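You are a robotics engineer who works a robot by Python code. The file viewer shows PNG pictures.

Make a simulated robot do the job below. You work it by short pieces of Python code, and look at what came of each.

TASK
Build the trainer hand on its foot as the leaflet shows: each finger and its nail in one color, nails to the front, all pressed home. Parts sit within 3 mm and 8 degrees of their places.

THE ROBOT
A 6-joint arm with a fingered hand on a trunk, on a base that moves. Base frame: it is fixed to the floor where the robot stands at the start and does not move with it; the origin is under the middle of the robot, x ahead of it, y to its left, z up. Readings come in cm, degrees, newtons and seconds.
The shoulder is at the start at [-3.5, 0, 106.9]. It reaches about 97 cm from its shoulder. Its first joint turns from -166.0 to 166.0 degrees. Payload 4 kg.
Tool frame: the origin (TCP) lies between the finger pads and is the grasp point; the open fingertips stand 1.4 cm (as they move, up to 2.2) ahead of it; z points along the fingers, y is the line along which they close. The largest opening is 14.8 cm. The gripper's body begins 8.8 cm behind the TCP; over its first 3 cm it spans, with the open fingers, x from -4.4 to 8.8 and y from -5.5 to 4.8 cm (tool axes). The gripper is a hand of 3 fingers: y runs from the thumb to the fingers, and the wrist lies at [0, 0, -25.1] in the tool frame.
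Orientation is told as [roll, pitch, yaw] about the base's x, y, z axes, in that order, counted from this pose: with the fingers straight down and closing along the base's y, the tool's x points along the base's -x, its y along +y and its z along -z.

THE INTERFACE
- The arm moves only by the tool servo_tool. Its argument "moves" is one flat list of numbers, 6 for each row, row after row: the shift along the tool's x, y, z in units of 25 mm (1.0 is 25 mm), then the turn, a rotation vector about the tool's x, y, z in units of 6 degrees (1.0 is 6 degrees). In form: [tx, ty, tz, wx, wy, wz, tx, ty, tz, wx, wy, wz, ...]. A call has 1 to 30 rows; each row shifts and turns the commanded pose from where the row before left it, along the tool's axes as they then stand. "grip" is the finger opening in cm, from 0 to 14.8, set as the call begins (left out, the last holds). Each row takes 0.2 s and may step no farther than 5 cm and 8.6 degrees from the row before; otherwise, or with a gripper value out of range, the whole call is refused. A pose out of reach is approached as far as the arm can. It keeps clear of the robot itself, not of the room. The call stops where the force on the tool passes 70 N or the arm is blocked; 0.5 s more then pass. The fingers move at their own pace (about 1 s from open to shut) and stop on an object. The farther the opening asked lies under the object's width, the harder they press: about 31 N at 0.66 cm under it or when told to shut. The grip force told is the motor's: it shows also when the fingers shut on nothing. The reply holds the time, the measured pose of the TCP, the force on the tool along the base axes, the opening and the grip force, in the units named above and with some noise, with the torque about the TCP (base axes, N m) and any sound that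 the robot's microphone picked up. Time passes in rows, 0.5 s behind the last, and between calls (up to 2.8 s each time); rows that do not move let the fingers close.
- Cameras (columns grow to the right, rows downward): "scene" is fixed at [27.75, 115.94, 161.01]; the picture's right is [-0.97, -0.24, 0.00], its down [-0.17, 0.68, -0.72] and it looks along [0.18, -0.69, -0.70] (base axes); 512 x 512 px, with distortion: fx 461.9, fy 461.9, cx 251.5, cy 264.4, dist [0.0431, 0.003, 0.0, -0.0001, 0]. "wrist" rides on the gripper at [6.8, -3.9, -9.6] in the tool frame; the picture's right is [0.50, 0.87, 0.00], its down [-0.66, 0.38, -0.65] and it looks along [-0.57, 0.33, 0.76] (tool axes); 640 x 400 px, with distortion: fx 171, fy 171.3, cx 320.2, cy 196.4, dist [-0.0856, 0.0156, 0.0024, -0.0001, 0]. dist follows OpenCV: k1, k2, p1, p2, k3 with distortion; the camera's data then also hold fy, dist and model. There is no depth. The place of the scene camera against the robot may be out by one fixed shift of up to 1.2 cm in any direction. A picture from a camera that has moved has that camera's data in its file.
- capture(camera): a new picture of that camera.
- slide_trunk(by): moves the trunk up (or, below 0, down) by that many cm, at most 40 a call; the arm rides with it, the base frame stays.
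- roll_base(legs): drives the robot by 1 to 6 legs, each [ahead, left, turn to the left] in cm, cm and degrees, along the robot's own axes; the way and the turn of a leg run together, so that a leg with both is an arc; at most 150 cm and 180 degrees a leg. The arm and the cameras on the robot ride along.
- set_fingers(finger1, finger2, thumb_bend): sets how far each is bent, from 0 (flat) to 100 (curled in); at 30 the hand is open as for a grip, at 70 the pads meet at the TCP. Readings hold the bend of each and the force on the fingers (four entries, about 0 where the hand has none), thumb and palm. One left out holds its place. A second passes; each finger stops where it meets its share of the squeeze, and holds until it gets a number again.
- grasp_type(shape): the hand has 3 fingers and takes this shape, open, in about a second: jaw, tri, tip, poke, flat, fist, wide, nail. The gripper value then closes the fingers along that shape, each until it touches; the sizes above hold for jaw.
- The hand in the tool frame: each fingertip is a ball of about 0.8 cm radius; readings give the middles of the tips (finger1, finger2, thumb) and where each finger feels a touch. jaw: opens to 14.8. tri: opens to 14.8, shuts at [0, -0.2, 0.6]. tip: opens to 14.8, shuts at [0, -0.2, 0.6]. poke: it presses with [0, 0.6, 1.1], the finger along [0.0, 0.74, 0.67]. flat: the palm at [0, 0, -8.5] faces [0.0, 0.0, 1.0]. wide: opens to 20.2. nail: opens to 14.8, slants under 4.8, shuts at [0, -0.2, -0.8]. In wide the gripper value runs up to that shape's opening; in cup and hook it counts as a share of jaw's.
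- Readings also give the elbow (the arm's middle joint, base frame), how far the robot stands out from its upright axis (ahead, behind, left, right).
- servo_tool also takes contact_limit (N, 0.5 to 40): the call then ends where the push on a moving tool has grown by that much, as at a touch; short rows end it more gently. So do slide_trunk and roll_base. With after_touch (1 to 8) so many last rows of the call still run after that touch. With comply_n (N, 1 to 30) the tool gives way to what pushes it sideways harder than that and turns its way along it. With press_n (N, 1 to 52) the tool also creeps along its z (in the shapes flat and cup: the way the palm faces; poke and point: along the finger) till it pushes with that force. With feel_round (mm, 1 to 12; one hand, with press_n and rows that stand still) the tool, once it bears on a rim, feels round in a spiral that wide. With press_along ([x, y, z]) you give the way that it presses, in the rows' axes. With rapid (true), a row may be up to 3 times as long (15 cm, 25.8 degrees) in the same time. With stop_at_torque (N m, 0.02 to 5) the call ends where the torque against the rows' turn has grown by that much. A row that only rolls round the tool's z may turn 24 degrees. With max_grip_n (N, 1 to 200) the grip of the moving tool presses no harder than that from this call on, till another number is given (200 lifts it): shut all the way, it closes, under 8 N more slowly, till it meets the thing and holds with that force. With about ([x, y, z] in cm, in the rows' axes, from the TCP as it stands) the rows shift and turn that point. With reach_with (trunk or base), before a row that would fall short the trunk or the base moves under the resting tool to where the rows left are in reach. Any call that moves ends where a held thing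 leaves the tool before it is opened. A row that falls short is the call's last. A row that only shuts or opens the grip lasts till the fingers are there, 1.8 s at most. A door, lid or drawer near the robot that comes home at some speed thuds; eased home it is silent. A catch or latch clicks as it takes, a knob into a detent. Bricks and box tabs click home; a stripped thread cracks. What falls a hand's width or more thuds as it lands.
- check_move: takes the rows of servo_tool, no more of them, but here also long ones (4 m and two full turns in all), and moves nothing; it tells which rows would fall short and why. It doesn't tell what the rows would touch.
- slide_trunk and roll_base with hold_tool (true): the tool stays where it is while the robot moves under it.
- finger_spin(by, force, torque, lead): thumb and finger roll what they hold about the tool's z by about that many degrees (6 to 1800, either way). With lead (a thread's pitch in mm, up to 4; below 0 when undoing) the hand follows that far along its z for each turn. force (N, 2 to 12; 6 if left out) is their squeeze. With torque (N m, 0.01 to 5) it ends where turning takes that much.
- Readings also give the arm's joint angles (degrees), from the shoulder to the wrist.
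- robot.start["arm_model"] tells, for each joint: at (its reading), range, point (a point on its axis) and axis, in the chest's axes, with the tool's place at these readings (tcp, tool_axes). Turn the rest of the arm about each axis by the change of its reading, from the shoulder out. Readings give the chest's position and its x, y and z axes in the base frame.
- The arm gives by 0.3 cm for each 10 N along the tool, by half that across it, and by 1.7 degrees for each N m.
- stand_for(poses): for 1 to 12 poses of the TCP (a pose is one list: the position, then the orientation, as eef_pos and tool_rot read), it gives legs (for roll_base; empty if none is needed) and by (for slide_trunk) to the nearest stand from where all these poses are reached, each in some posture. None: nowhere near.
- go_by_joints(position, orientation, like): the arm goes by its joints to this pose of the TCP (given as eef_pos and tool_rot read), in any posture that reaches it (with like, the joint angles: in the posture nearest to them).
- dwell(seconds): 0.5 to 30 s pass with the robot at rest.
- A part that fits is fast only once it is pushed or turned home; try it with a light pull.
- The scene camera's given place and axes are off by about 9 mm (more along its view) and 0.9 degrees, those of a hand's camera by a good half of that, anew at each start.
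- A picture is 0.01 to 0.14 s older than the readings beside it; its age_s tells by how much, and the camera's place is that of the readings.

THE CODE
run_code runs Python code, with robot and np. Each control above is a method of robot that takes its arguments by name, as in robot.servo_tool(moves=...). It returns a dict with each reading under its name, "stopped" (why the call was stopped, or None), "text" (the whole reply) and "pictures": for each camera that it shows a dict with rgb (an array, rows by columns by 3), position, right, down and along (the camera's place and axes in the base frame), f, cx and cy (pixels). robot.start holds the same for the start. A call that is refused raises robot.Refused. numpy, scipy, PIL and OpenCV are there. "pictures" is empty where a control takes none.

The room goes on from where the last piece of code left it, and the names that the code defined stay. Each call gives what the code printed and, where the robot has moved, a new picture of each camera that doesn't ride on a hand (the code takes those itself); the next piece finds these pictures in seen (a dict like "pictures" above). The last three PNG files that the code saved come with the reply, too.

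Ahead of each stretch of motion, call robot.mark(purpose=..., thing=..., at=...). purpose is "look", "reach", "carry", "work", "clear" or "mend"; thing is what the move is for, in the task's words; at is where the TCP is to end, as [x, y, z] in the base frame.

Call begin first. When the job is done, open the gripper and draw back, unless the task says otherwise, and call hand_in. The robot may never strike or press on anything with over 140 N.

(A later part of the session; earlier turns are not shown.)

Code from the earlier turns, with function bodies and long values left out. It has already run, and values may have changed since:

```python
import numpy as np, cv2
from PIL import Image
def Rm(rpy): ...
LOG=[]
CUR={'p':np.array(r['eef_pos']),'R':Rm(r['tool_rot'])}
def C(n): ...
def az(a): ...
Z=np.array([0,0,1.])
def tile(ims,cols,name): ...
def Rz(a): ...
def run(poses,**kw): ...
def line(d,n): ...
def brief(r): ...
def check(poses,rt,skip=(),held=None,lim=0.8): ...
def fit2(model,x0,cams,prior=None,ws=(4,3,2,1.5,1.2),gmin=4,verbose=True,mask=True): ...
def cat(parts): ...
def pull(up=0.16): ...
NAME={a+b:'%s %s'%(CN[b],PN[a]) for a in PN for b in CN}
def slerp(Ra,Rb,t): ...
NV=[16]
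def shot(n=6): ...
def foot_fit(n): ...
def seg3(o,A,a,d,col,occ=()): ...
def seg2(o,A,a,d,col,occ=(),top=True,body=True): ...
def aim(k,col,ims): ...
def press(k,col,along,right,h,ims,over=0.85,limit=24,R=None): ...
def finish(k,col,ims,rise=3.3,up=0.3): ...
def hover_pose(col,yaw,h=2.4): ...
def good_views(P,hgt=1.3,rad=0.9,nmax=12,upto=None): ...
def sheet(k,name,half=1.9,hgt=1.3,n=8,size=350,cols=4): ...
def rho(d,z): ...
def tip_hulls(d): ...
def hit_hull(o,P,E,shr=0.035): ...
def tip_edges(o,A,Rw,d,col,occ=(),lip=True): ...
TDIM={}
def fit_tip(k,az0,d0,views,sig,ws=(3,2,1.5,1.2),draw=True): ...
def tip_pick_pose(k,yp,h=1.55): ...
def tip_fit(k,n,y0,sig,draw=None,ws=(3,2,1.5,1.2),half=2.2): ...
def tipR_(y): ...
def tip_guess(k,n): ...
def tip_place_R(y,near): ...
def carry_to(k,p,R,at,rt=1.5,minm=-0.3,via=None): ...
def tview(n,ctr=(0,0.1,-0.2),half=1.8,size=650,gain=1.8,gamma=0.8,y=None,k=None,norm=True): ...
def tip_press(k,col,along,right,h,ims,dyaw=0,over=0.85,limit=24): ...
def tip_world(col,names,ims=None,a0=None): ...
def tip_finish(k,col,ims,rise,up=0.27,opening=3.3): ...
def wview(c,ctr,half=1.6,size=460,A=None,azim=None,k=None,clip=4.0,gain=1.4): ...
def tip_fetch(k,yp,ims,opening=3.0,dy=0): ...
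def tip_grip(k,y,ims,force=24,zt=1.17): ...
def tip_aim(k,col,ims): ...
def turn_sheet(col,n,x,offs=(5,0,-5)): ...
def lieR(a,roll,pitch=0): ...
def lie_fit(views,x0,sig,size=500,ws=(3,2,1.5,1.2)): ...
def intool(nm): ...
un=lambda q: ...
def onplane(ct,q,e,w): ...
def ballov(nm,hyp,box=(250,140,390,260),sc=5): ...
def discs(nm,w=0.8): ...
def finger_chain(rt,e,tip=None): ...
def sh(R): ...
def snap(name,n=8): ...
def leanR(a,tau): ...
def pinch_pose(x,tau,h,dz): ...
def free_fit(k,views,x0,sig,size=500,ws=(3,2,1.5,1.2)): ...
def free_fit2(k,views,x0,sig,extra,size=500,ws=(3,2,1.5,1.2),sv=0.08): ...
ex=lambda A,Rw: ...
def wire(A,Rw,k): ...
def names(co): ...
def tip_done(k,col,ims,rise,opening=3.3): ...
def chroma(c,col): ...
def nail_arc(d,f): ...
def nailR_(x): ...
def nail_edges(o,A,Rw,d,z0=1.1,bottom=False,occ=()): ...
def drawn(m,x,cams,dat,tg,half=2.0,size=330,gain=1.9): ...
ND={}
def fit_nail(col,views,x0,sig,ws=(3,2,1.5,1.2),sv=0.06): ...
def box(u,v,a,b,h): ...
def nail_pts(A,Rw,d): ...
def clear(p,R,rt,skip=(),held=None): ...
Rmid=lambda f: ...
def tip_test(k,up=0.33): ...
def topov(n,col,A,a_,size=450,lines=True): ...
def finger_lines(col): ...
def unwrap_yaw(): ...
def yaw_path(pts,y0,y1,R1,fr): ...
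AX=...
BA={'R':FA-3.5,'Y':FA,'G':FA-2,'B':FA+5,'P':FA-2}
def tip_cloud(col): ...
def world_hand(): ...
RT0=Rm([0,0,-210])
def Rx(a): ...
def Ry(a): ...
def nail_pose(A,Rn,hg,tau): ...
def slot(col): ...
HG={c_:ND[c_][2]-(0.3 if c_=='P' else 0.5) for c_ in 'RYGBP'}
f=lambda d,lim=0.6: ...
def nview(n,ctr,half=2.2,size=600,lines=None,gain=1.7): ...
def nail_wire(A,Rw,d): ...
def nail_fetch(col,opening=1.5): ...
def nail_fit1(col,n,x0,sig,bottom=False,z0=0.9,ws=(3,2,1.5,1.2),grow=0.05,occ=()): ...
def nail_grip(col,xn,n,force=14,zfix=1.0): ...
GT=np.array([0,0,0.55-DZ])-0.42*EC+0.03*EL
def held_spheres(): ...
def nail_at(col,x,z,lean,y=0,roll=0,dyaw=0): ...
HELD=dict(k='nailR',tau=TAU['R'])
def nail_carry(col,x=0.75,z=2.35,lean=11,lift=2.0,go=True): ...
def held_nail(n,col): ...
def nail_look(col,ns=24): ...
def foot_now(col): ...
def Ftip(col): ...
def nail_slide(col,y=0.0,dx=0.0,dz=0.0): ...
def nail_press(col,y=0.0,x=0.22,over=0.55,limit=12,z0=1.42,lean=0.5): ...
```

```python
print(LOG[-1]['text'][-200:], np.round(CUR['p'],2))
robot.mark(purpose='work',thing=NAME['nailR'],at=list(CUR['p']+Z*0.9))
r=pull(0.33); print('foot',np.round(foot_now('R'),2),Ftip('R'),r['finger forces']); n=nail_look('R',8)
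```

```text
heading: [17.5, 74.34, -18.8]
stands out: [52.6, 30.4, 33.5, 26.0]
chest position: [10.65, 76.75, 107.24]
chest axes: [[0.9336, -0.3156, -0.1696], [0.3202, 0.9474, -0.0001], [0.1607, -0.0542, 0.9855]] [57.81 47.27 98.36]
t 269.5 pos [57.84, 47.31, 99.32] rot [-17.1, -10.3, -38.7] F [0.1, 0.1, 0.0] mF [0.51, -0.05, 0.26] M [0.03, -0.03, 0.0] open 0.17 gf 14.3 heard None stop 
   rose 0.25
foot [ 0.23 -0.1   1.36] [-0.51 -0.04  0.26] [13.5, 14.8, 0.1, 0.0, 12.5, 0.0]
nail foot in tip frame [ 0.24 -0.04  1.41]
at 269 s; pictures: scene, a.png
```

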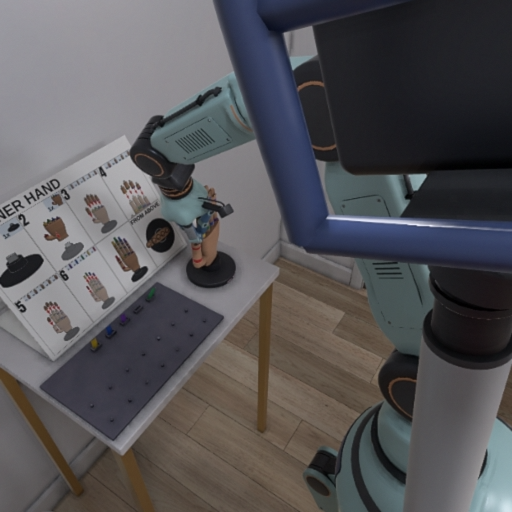

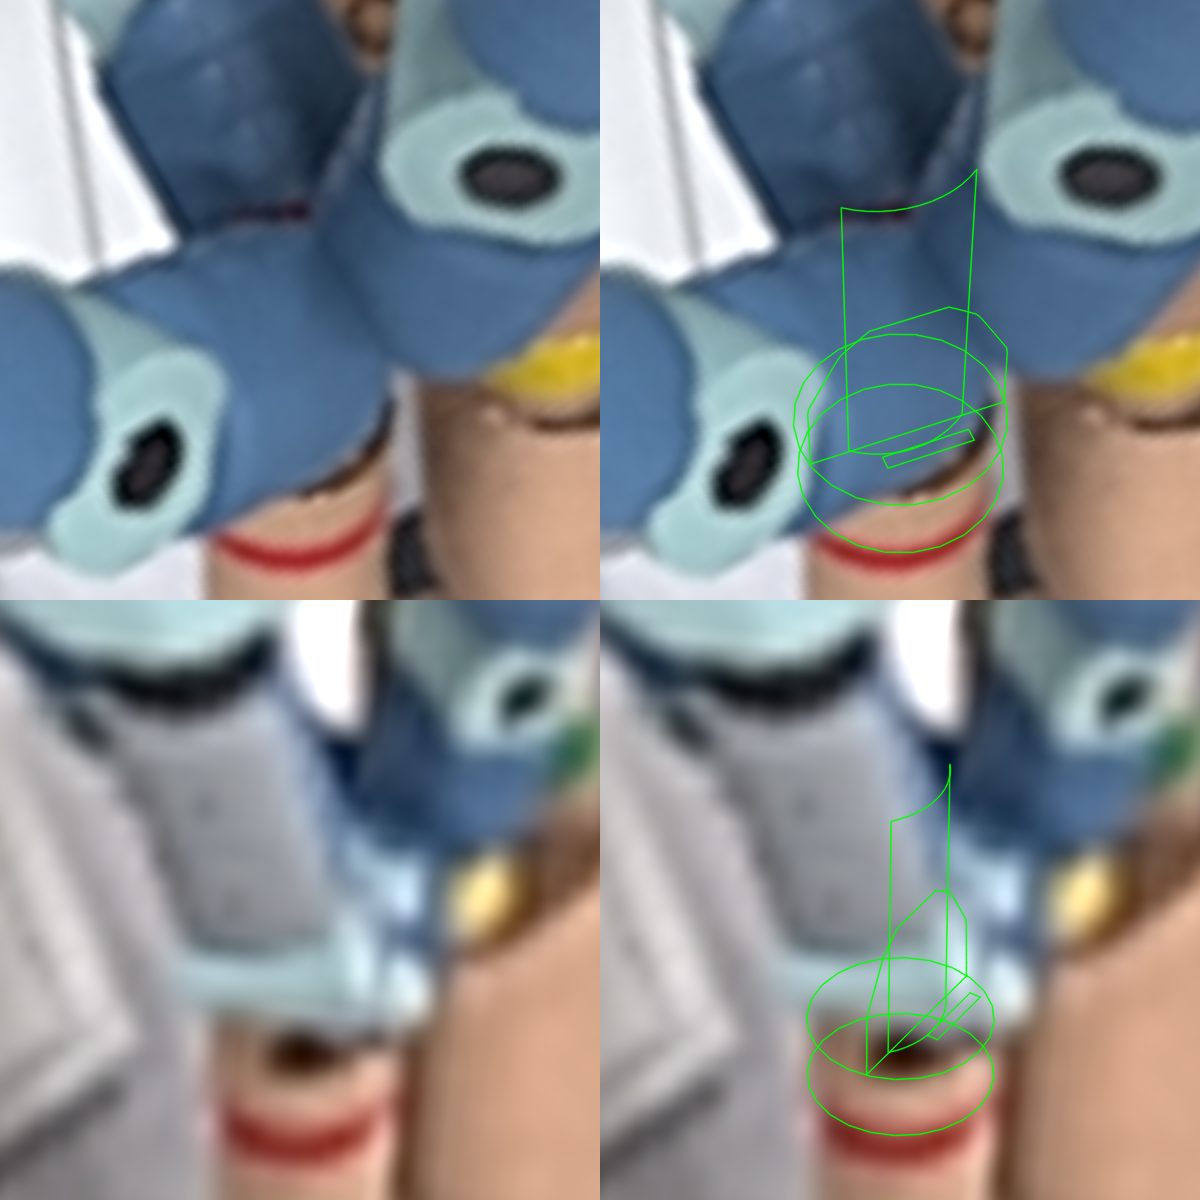

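```python
r=run(line(Z*0.2,1)+line(Z*0.2,1)*2); brief(r); print('foot',np.round(foot_now('R'),2),Ftip('R'),r['finger forces'],r.get('touch')); n=nail_look('R',8)
```

```text
t 270.6 pos [57.76, 47.23, 99.62] rot [-17.1, -10.3, -38.7] F [-0.6, -0.4, 0.5] mF [0.11, -0.13, -0.14] M [0.0, -0.01, -0.02] open 0.14 gf 14.2 heard None stop 
foot [ 0.3  -0.01  1.66] [-0.13  0.11 -0.14] [13.3, 14.5, 0.0, 0.0, 12.2, 0.0] [[0.13, 0.16, 0.62], [-0.29, 0.19, 0.54], [-0.08, -0.17, 0.49]]
nail foot in tip frame [ 0.3  -0.03  1.63]
at 271 s; pictures: scene, a.png
```

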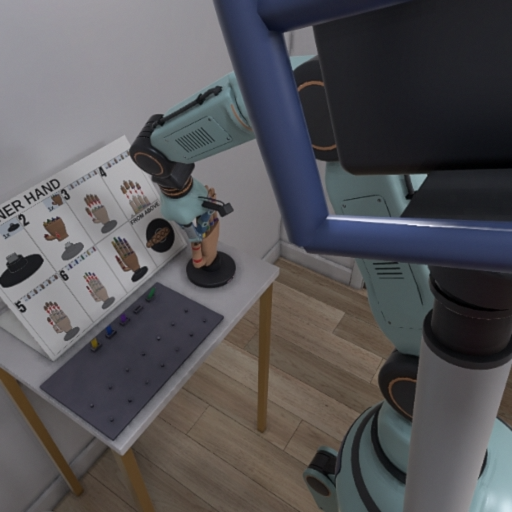

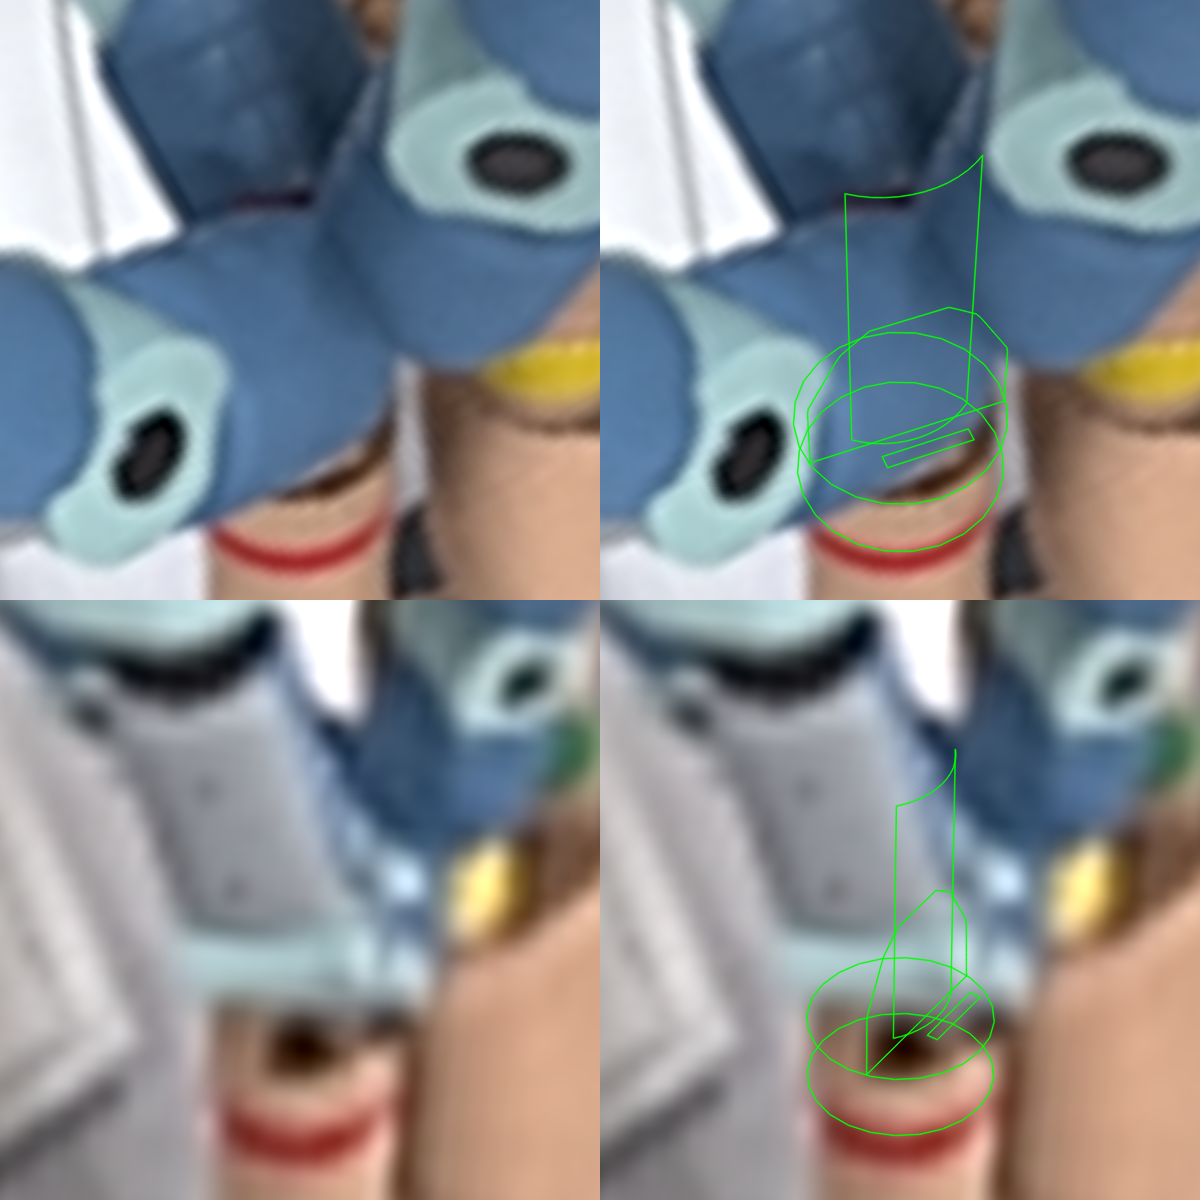

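```python
robot.mark(purpose='mend',thing=NAME['nailR'],at=list(CUR['p']-Z*0.3))
r=run([nail_at('R',0.22,z,0,y=-0.03) for z in(1.45,1.3)],contact_limit=2); brief(r); print('foot',np.round(foot_now('R'),2),Ftip('R'))
r=run(line(Z*0,1)*2,grip=1.5); brief(r); print(r['fingertips'],r['finger forces'])
n=nail_look('R',16)
```

```text
t 271.5 pos [57.92, 47.2, 99.33] rot [-17.4, -10.0, -38.8] F [-0.8, 0.5, -0.9] mF None M [0.01, -0.02, 0.01] open 0.14 gf 14.3 heard None stop 
foot [0.16 0.   1.36] [ 0.88 -0.35 -0.9 ]
t 272.6 pos [57.92, 47.2, 99.33] rot [-17.4, -10.0, -38.8] F [-0.2, 0.3, 0.6] mF [0.16, 0.11, 0.24] M [0.03, 0.0, -0.01] open 1.7 gf 0.1 heard None stop 
[[1.41, 0.79, 0.51], [-1.32, 0.82, 0.62], [0.05, -1.51, 0.47]] [0.1, 0.1, 0.1, 0.0, 0.1, 0.0]
nail foot in tip frame [ 0.19 -0.05  1.3 ]
at 273 s; pictures: scene, a.png
```

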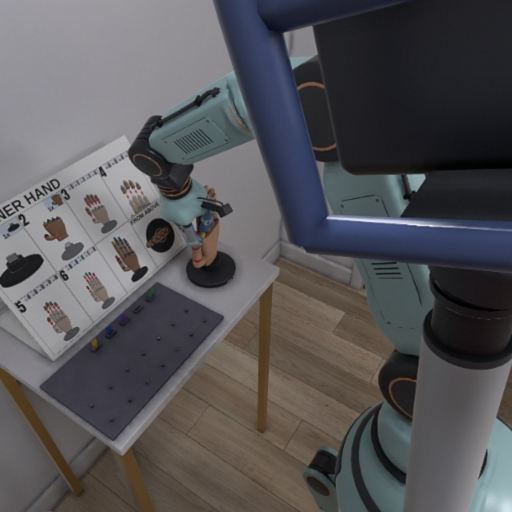

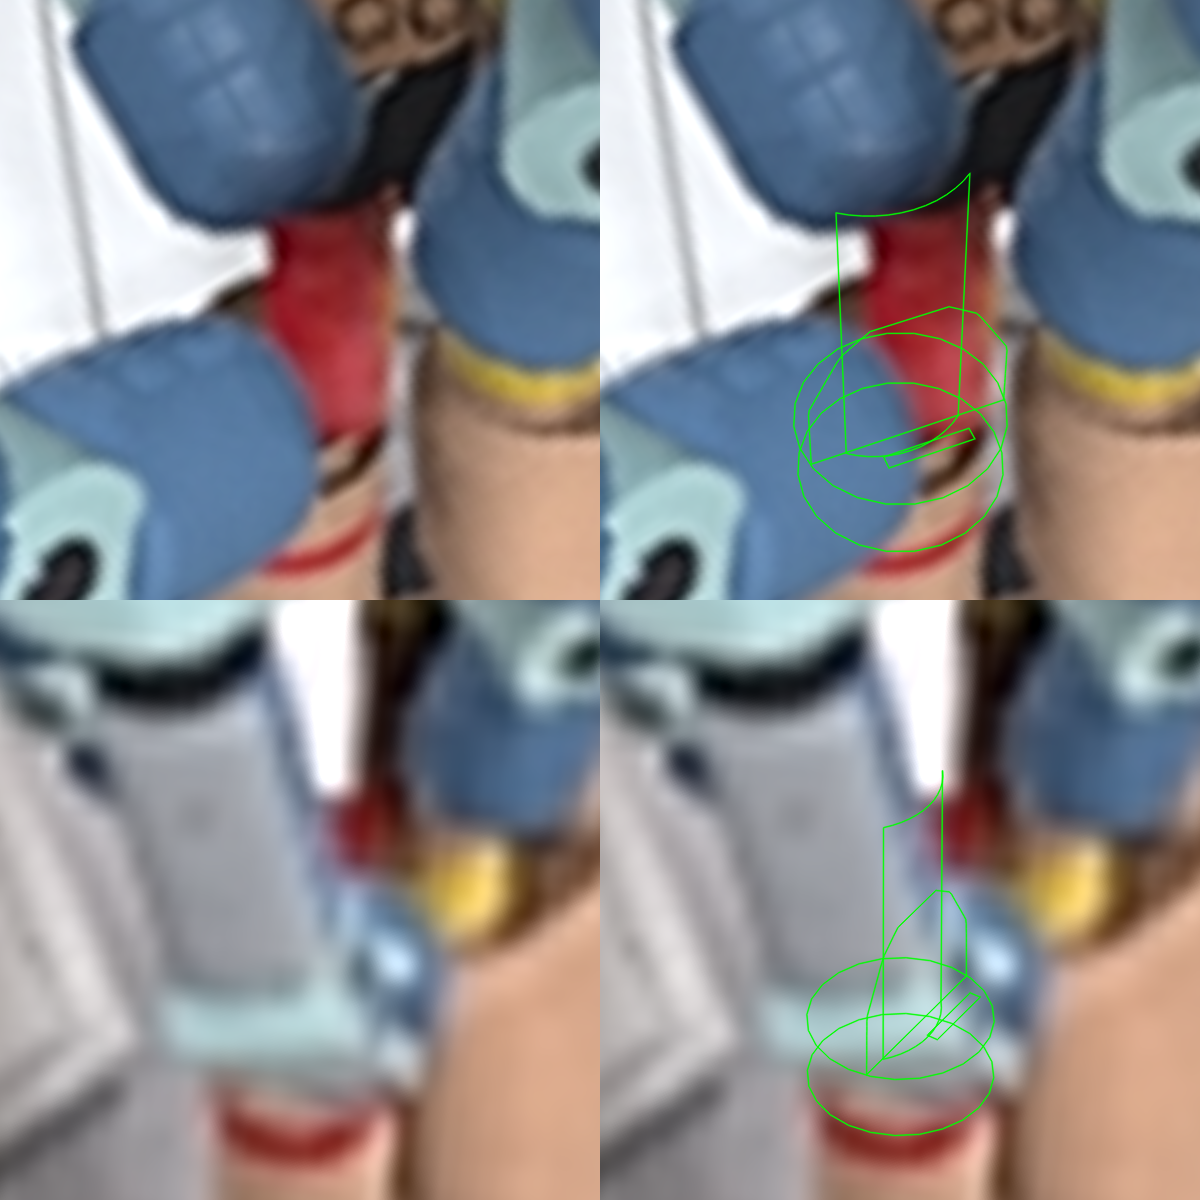

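```python
nR=n
def ring_fit(col,n,x0=None):
    """place of a fingertip's axis in this picture, from its colour ring"""
    c=chroma(C(n),col); d=TDIM['tip'+col]
    def m(x,i,c):
        A=AX[col]+np.r_[x,0]; o=c['position']-A; a0=np.arctan2(o[1],o[0]); t=a0+np.linspace(-1.25,1.25,26); P=np.c_[d[0]*np.cos(t),d[0]*np.sin(t),0*t]; Tn=np.c_[-np.sin(t),np.cos(t),0*t]
        return cat([(A+P+Z*0.55,Tn,True,A+P+Z*0.25,0),(A+P,Tn,True,A+P+Z*0.25,0)])
    x,sd,dat=fit2(m,np.zeros(2),[c],prior=lambda x:x/0.2,ws=(3,2,1.5,1.2),gmin=5); print('ring (front,right)',np.round(Rz(BA[col])[:2,:2].T@x,2),np.round(sd,2))
    return x,drawn(m,x,[c],dat,AX[col]+Z*1.5,2.2,600,1.5)
xr,ims=ring_fit('R',nR)
A0,_=slot('R'); x0=np.r_[A0+az(BA['R']+90)*0.25,0,0,BA['R']]
xn,i2=nail_fit1('R',nR,x0,[0.2,0.2,0.05,2,2,3],z0=0.6); tile(ims+i2,2,'a.png')
print('foot rel',np.round(Rz(BA['R']).T@(xn[:3]-AX['R']-np.r_[xr,0]),2),'top rel',np.round(Rz(BA['R']).T@(xn[:3]+nailR_(xn)[:,2]*3.1-AX['R']-np.r_[xr,0]),2))
Image.fromarray(nview(nR,AX['R']+Z*2,1.5,900,gain=1.8)).save('b.png')
```

```text
n [16] mad [0.16] ring (front,right) [-0.04 -0.05] [0.01 0.03]
n [27] mad [0.23] nail R [ 58.14  46.76  96.47   0.52   1.77 170.88] +- [0.09 0.06 0.05 1.44 1.11 1.64]
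foot rel [0.33 0.28 1.36] top rel [0.32 0.18 4.46]
at 273 s; pictures: a.png, b.png
```

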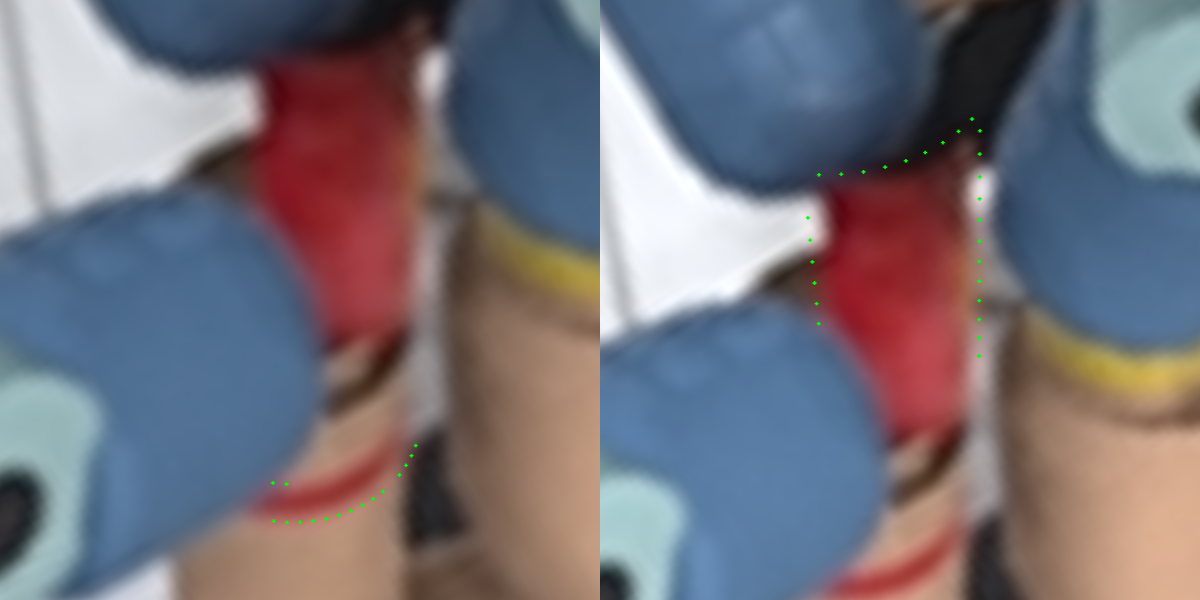

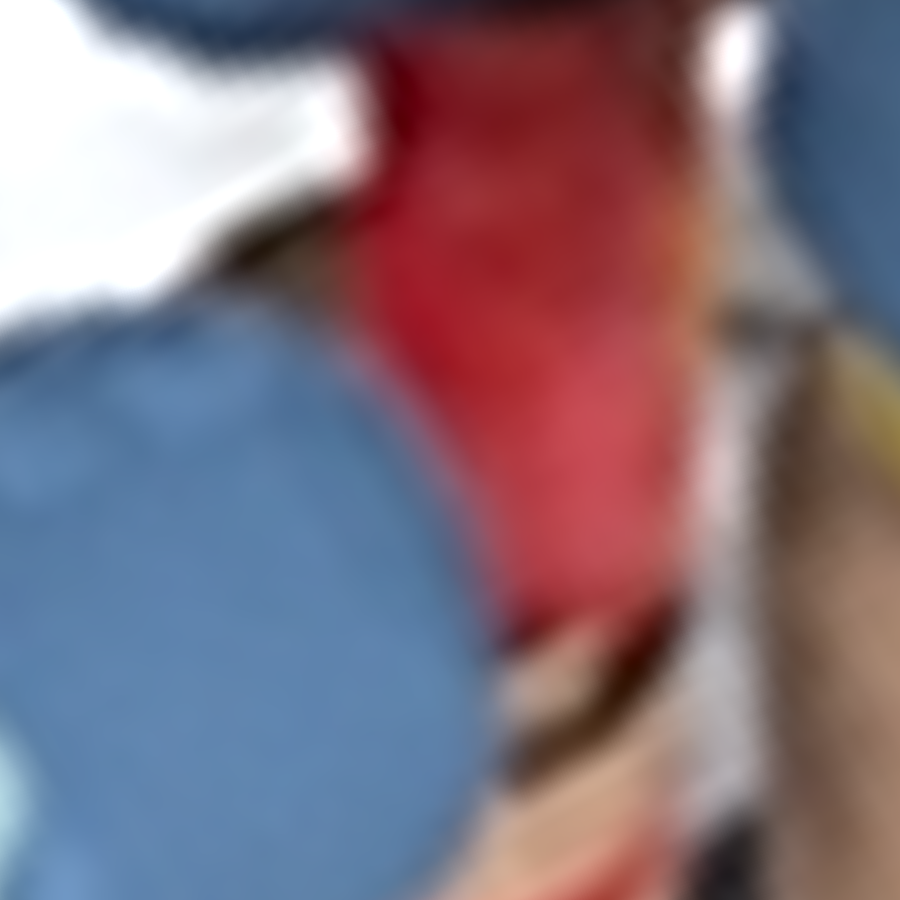

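```python
HELD['tau']=12; q,Rq=nail_at('R',0.25,1.37,0,y=0.17); p0,Rc=CUR['p'].copy(),CUR['R'].copy()
print(f(clear(q,Rq,1.28)),f(clear(q,Rq,0.8)))
robot.mark(purpose='mend',thing=NAME['nailR'],at=list(q))
r=run([((p0+q)/2,slerp(Rc,Rq,0.5)),(q,Rq)],grip=1.0,contact_limit=3); brief(r); print(r['finger forces'])
n=nail_look('R',4); Image.open('a.png').crop((0,0,1200,600)).save('b.png')
r=run(line(Z*0,1)*4,grip=0.0,max_grip_n=14); brief(r); print(r['fingertips'],r['finger forces'],r.get('touch'))
r=run([nail_at('R',0.25,1.5,0,y=0.12),nail_at('R',0.24,1.5,0,y=-0.12)],contact_limit=4); brief(r)
n=nail_look('R',4)
```

```text
{'fingR': 0.24, 'fingY': 0.11} {'fingR': 0.23, 'fingY': 0.14}
t 273.5 pos [57.81, 46.88, 99.37] rot [-10.4, -6.0, -39.7] F [-0.5, 0.0, -0.1] mF None M [0.0, -0.04, 0.0] open 1.46 gf 13.4 heard None stop 
[0.5, 0.8, 0.0, 0.1, 0.7, 0.1]
nail foot in tip frame [0.21 0.19 1.38]
t 274.5 pos [57.79, 46.87, 99.39] rot [-10.3, -5.9, -39.6] F [0.3, -0.8, -0.3] mF [0.31, -0.27, -0.02] M [-0.02, -0.02, 0.0] open 1.27 gf 14.6 heard None stop 
[[0.82, 0.33, 0.18], [-0.52, 0.4, 0.31], [0.02, -0.84, 0.32]] [8.2, 9.9, 0.0, 0.1, 7.5, 0.0] [[0.21, 0.28, 0.12], [-0.25, 0.08, 0.28], [-0.29, -0.49, 0.29]]
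t 275.2 pos [57.85, 47.14, 99.52] rot [-10.3, -5.9, -39.6] F [0.6, -0.8, -0.9] mF None M [-0.03, 0.0, 0.0] open 1.27 gf 14.1 heard None stop 
nail foot in tip frame [ 0.17 -0.07  1.5 ]
at 275 s; pictures: scene, b.png, a.png
```

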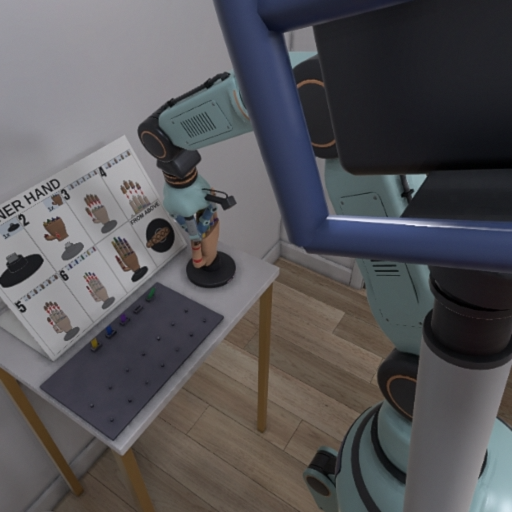

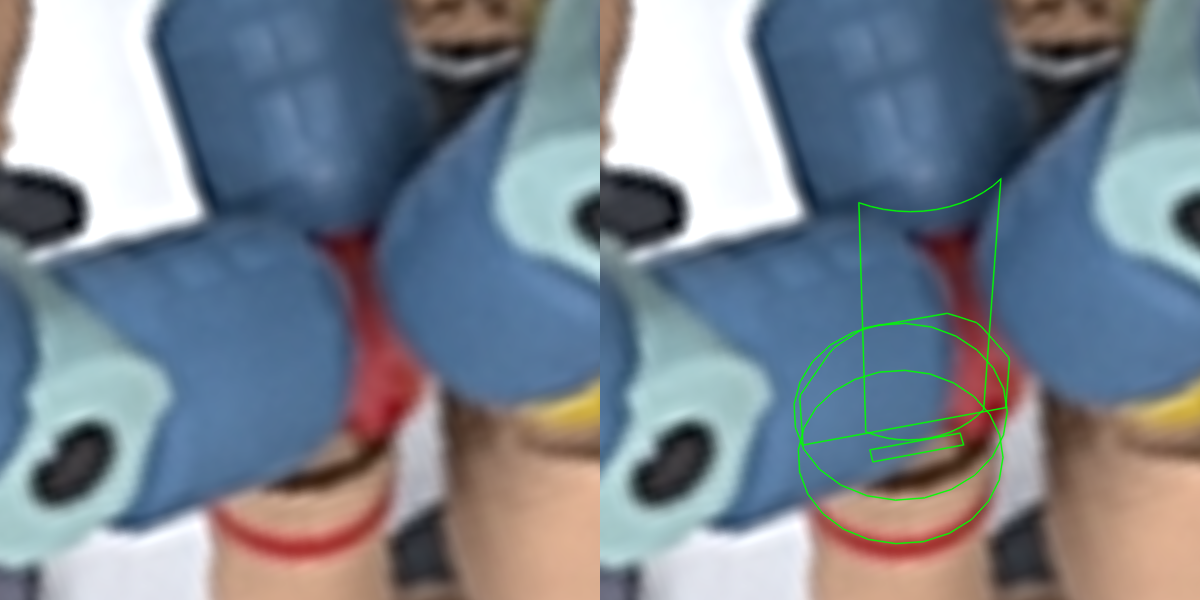

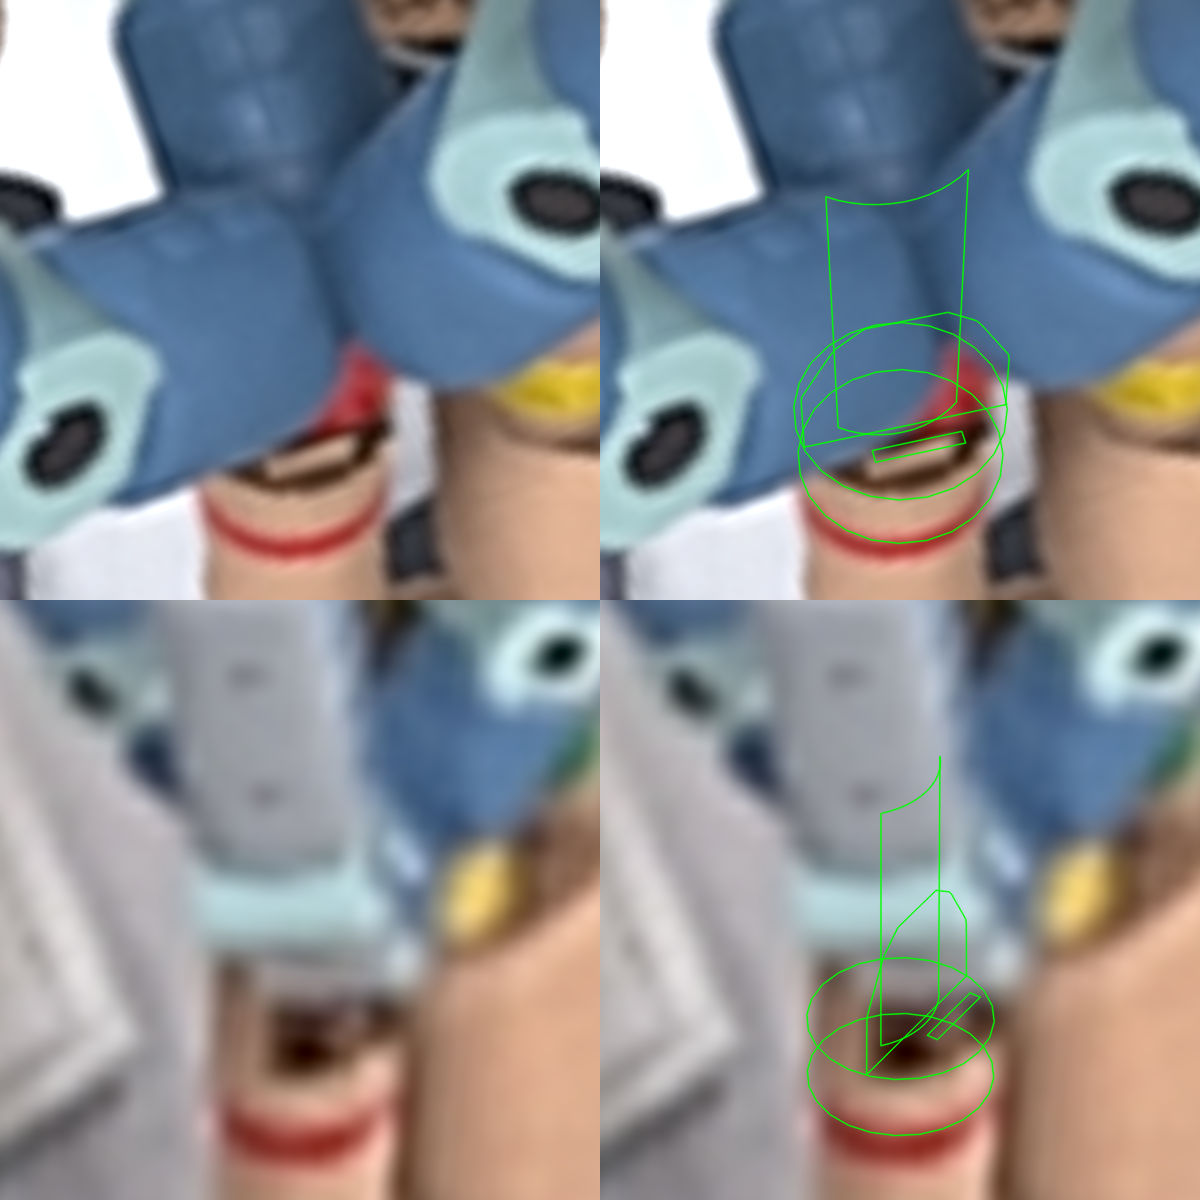

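```python
print(LOG[-3]['text'][:700]); print(LOG[-1]['text'][:700])
A,Rn=held_nail(n,'R'); xr,i1=ring_fit('R',n); Rb_=Rz(BA['R']); Ar=AX['R']+np.r_[xr,0]
L1=wire(Ar,Rb_,'tipR')[5:]+nail_wire(Ar+Rb_@np.array([0.25,0.3,1.5]),Rb_,ND['R']*[0.93,1,1])
tile([nview(n,AX['R']+Z*1.7,1.4,700,gain=1.8),nview(n,AX['R']+Z*1.7,1.4,700,gain=1.8,lines=L1),nview('W%d'%(NV[0]-1),AX['R']+Z*2.3,1.8,700,gain=1.8),i1[0].repeat(1,0) if 0 else cv2.resize(i1[0],(700,700))],2,'a.png')
```

```text
clock: 273.5
eef_pos: [57.81, 46.88, 99.37]
tool_rot: [-10.4, -6.0, -39.7]
contact_force: [-0.5, 0.0, -0.1]
ft_torque: [0.0, -0.04, 0.0]
opening: 1.46
grasp_force: 13.4
shape: jaw
bend: [70.0, 71.0, 66.0]
finger forces: [0.5, 0.8, 0.0, 0.1, 0.7, 0.1]
fingertips: [[0.91, 0.56, 0.36], [-0.74, 0.44, 0.28], [0.07, -1.09, 0.31]]
touch: [[0.12, 0.24, 0.22], [-0.24, -0.02, 0.34], [-0.27, -0.41, 0.32]]
joint angles: [9.7, 16.1, 0.0, 96.2, -11.9, 54.9, -71.4]
elbow: [31.21, 67.25, 138.71]
joints allow a turn about the tool's z of: [240.0, -100.0]
trunk travel left (down, up): [-22.1, 9.6]
robot x, y, heading: [17.5, 74.34, -18.8]
stands out: [53.2, 30.4, 33.5, 26.0]
chest position: [10.74, 76.71, 107
clock: 275.2
eef_pos: [57.85, 47.14, 99.52]
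tool_rot: [-10.3, -5.9, -39.6]
contact_force: [0.6, -0.8, -0.9]
ft_torque: [-0.03, 0.0, 0.0]
opening: 1.27
grasp_force: 14.1
shape: jaw
bend: [71.0, 71.0, 67.0]
finger forces: [8.2, 10.4, 0.0, 0.0, 7.4, 0.0]
fingertips: [[0.81, 0.37, 0.18], [-0.52, 0.4, 0.31], [0.02, -0.84, 0.32]]
touch: [[0.11, 0.23, 0.16], [-0.27, 0.07, 0.3], [-0.28, -0.33, 0.32]]
joint angles: [9.5, 15.9, 0.0, 96.2, -12.0, 55.1, -71.2]
elbow: [31.6, 67.61, 139.02]
joints allow a turn about the tool's z of: [240.0, -100.0]
trunk travel left (down, up): [-22.1, 9.6]
robot x, y, heading: [17.5, 74.34, -18.8]
stands out: [53.1, 30.4, 33.5, 26.0]
chest position: [10.74, 76.72, 107.24
n [30] mad [0.27] ring (front,right) [-0.11  0.03] [0.01 0.02]
at 275 s; pictures: a.png
```

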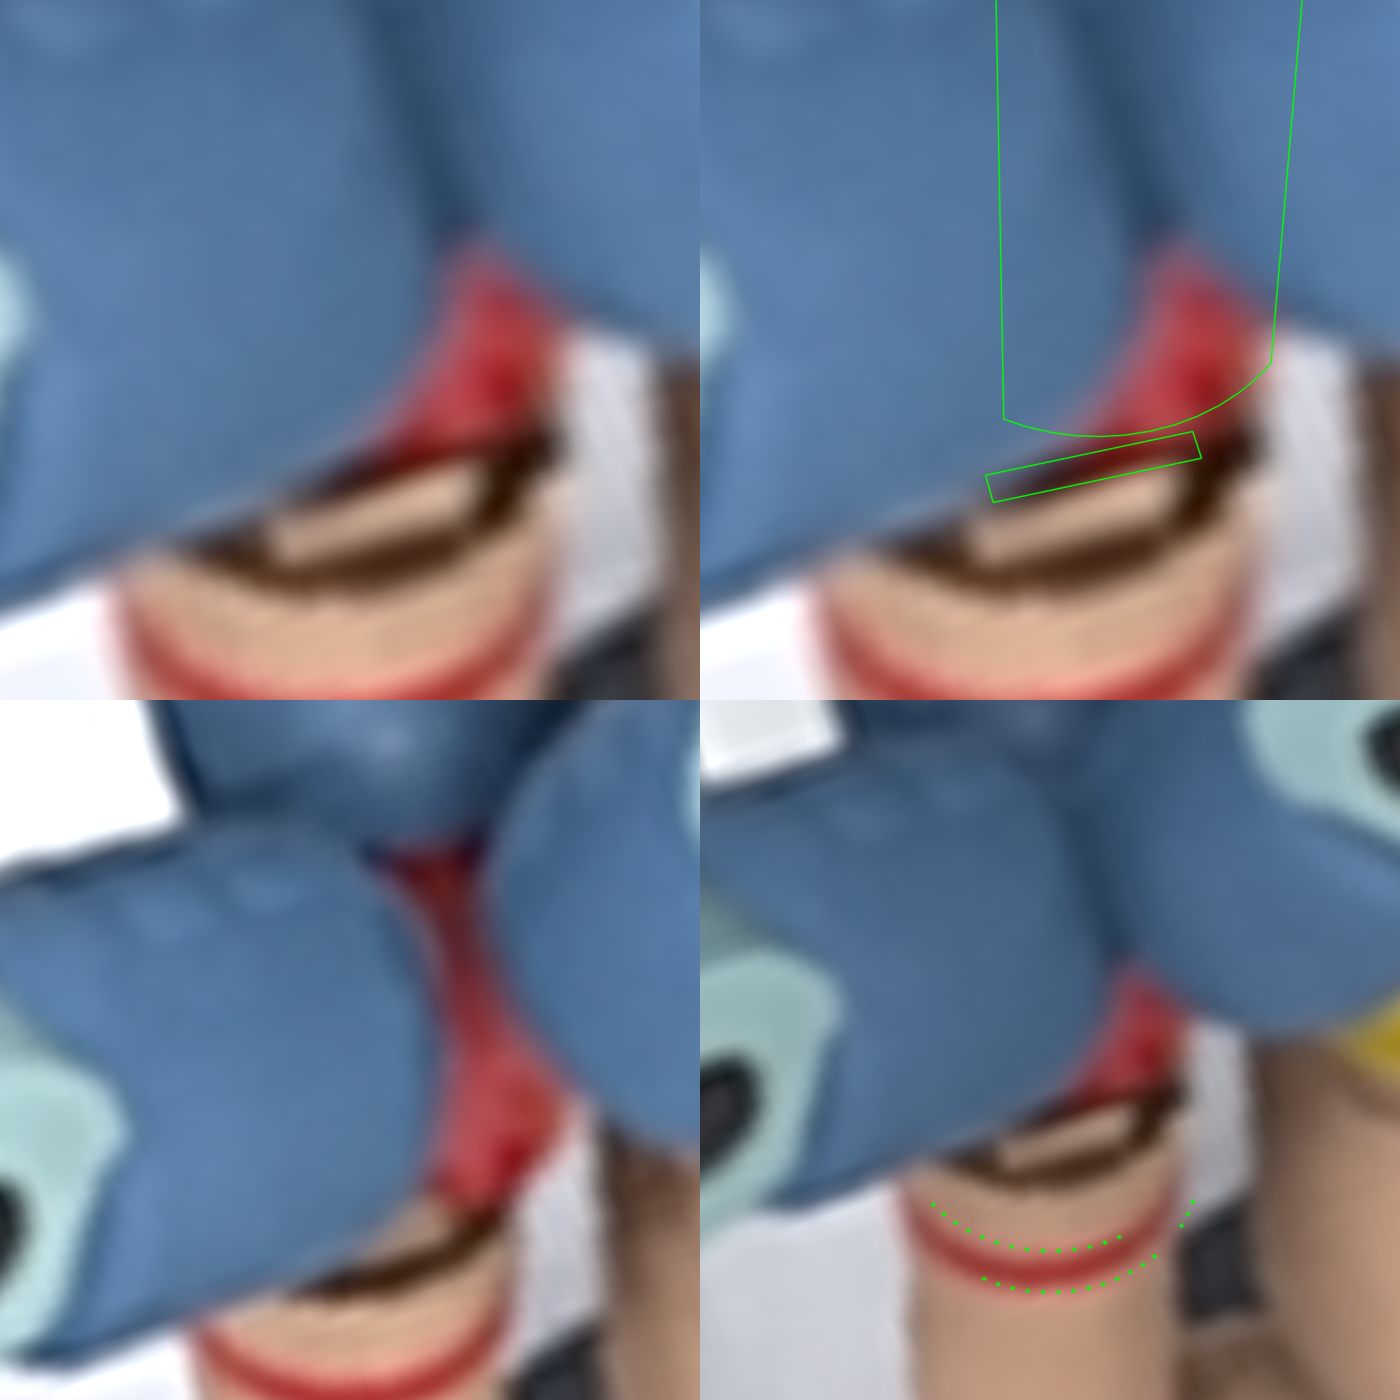

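```python
robot.mark(purpose='mend',thing=NAME['nailR'],at=list(nail_at('R',0.24,1.35,0,y=-0.42,roll=-3.5)[0]))
r=run([nail_at('R',0.26,1.52,0,y=-0.27,roll=-1.8),nail_at('R',0.26,1.5,0,y=-0.42,roll=-3.5)],contact_limit=4); brief(r); print(r['fingertips'],r['finger forces'],r.get('touch'))
n=shot(8); A,Rn=held_nail(n,'R'); print(np.round(Rz(BA['R']).T@(A-AX['R']),2))
def slot_view(n,col,y=0,z=1.4,off=(0,0)):
    Rb_=Rz(BA[col]); Ar=AX[col]+Rb_@np.array([*off,0]); L1=wire(Ar,Rb_,'tip'+col)[5:]+nail_wire(Ar+Rb_@np.array([0.25,y,z]),Rb_,ND[col]*[0.93,1,1])
    return [nview(n,AX[col]+Z*1.7,1.4,700,gain=1.8),nview(n,AX[col]+Z*1.7,1.4,700,gain=1.8,lines=L1)]
tile(slot_view(n,'R',0,1.5),2,'a.png')
```

```text
t 276.1 pos [57.89, 47.34, 99.53] rot [-7.4, -4.2, -39.9] F [-0.2, -0.1, -0.9] mF None M [0.01, -0.01, 0.0] open 1.27 gf 13.8 heard None stop 
[[0.81, 0.37, 0.18], [-0.52, 0.4, 0.31], [0.02, -0.84, 0.32]] [8.6, 11.0, 0.1, 0.0, 7.2, 0.1] [[0.13, 0.19, 0.17], [-0.18, 0.14, 0.32], [-0.27, -0.48, 0.3]]
[ 0.21 -0.42  1.55]
at 276 s; pictures: scene, a.png
```

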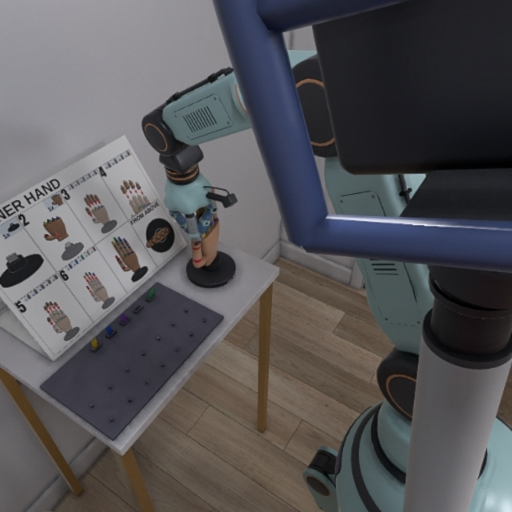

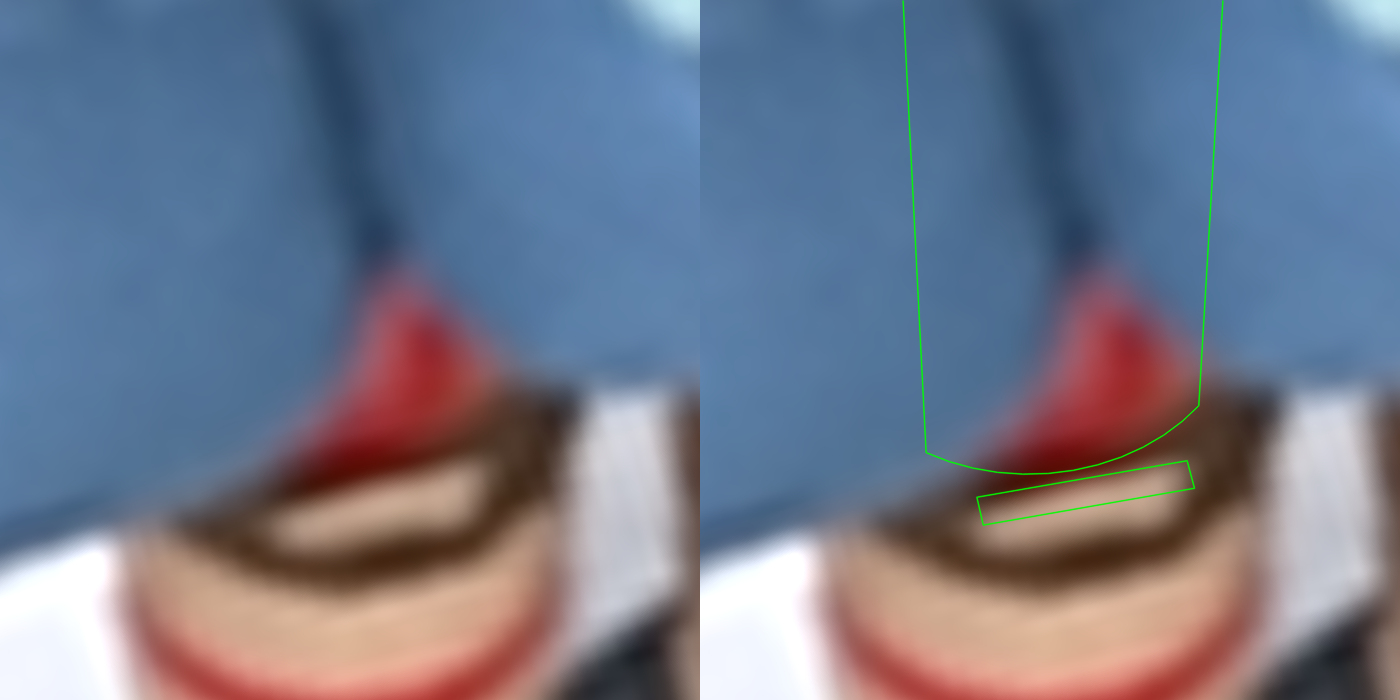

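```python
def nail_press(col,y=0.0,x=0.24,over=0.9,limit=16,z0=1.35,lean=0.0,roll=0,nr=4):
    ps=[nail_at(col,x,z,lean,y=y,roll=roll) for z in np.linspace(z0,1.35-over,nr)]
    robot.mark(purpose='work',thing=NAME['nail'+col],at=list(nail_at(col,x,1.35,lean,y=y,roll=roll)[0]))
    r=run(ps,contact_limit=limit); brief(r); print(r['fingertips'],r['finger forces'],r.get('touch')); print('foot',np.round(foot_now(col),2),'force (front,right,up)',Ftip(col)); return r
r=nail_press('R',y=-0.44,x=0.26,roll=-3.5,over=0.85); n=shot(8); tile(slot_view(n,'R',0,1.35),2,'a.png')
```

```text
t 277.3 pos [57.79, 47.36, 99.01] rot [-7.4, -4.5, -39.9] F [0.6, 0.0, 12.6] mF None M [-0.03, -0.03, -0.03] open 1.3 gf 13.8 heard snap stop 
[[0.55, 0.3, 0.23], [-0.67, 0.29, 0.22], [0.02, -0.84, 0.32]] [10.5, 14.3, 0.0, 0.0, 8.6, 0.1] [[0.1, 0.21, 0.13], [-0.24, 0.05, 0.2], [-0.33, -0.45, 0.28]]
foot [ 0.31 -0.4   1.03] force (front,right,up) [-0.59 -0.11 12.6 ]
at 277 s; pictures: scene, a.png
```

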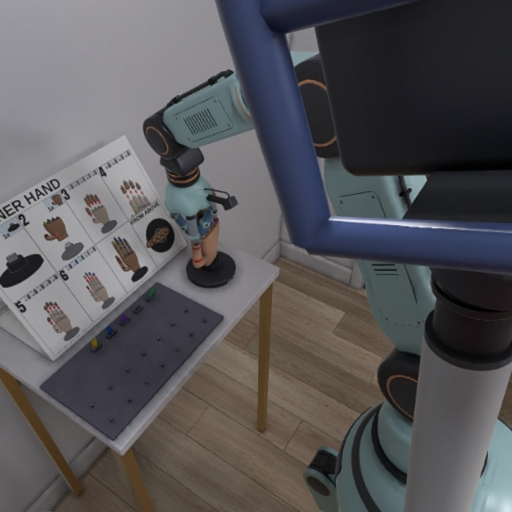

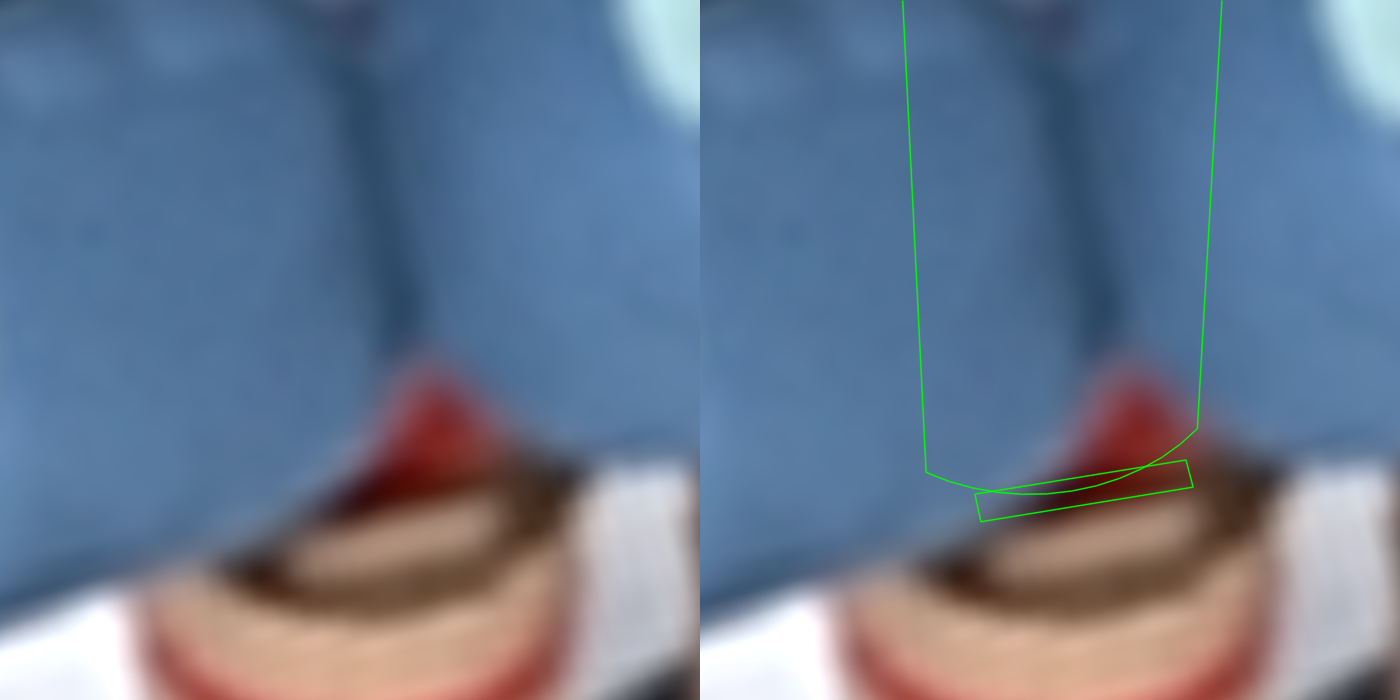

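```python
robot.mark(purpose='work',thing=NAME['nailR'],at=list(np.array(LOG[-1]['eef_pos'])+Z*0.5))
r=pull(0.5); print('foot',np.round(foot_now('R'),2),Ftip('R'),r['finger forces'])
```

```text
t 278.2 pos [57.83, 47.37, 99.52] rot [-7.4, -4.2, -39.8] F [0.2, -0.8, 0.3] mF [-0.29, 0.33, -0.88] M [-0.01, -0.01, -0.03] open 1.2 gf 13.7 heard pop stop 
   rose 0.51
foot [ 0.29 -0.42  1.54] [ 0.35 -0.27 -0.88] [8.4, 11.3, 0.1, 0.0, 6.6, 0.0]
at 278 s; pictures: scene
```

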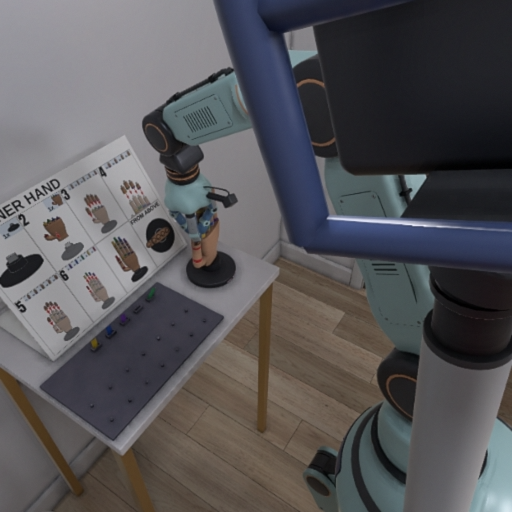

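```python
robot.mark(purpose='work',thing=NAME['nailR'],at=list(nail_at('R',0.26,1.35,0,y=-0.44,roll=-3.5)[0]))
ps=[nail_at('R',x,z,l,y=-0.44,roll=-3.5) for x,z,l in((0.2,1.9,2),(0.16,2.1,3),(0.16,1.85,3),(0.2,1.55,1.5),(0.24,1.45,0.5))]
r=run(ps,contact_limit=3); brief(r); print('foot',np.round(foot_now('R'),2),Ftip('R'),r['finger forces'])
n=shot(8); tile(slot_view(n,'R',0,1.45),2,'a.png')
```

```text
t 279.7 pos [57.85, 47.38, 99.5] rot [-7.3, -4.7, -39.8] F [-0.9, -0.4, 0.0] mF None M [-0.02, -0.01, -0.01] open 1.2 gf 14.0 heard None stop 
foot [ 0.25 -0.43  1.52] [0.81 0.56 0.  ] [8.2, 11.5, 0.0, 0.0, 6.6, 0.0]
at 280 s; pictures: scene, a.png
```

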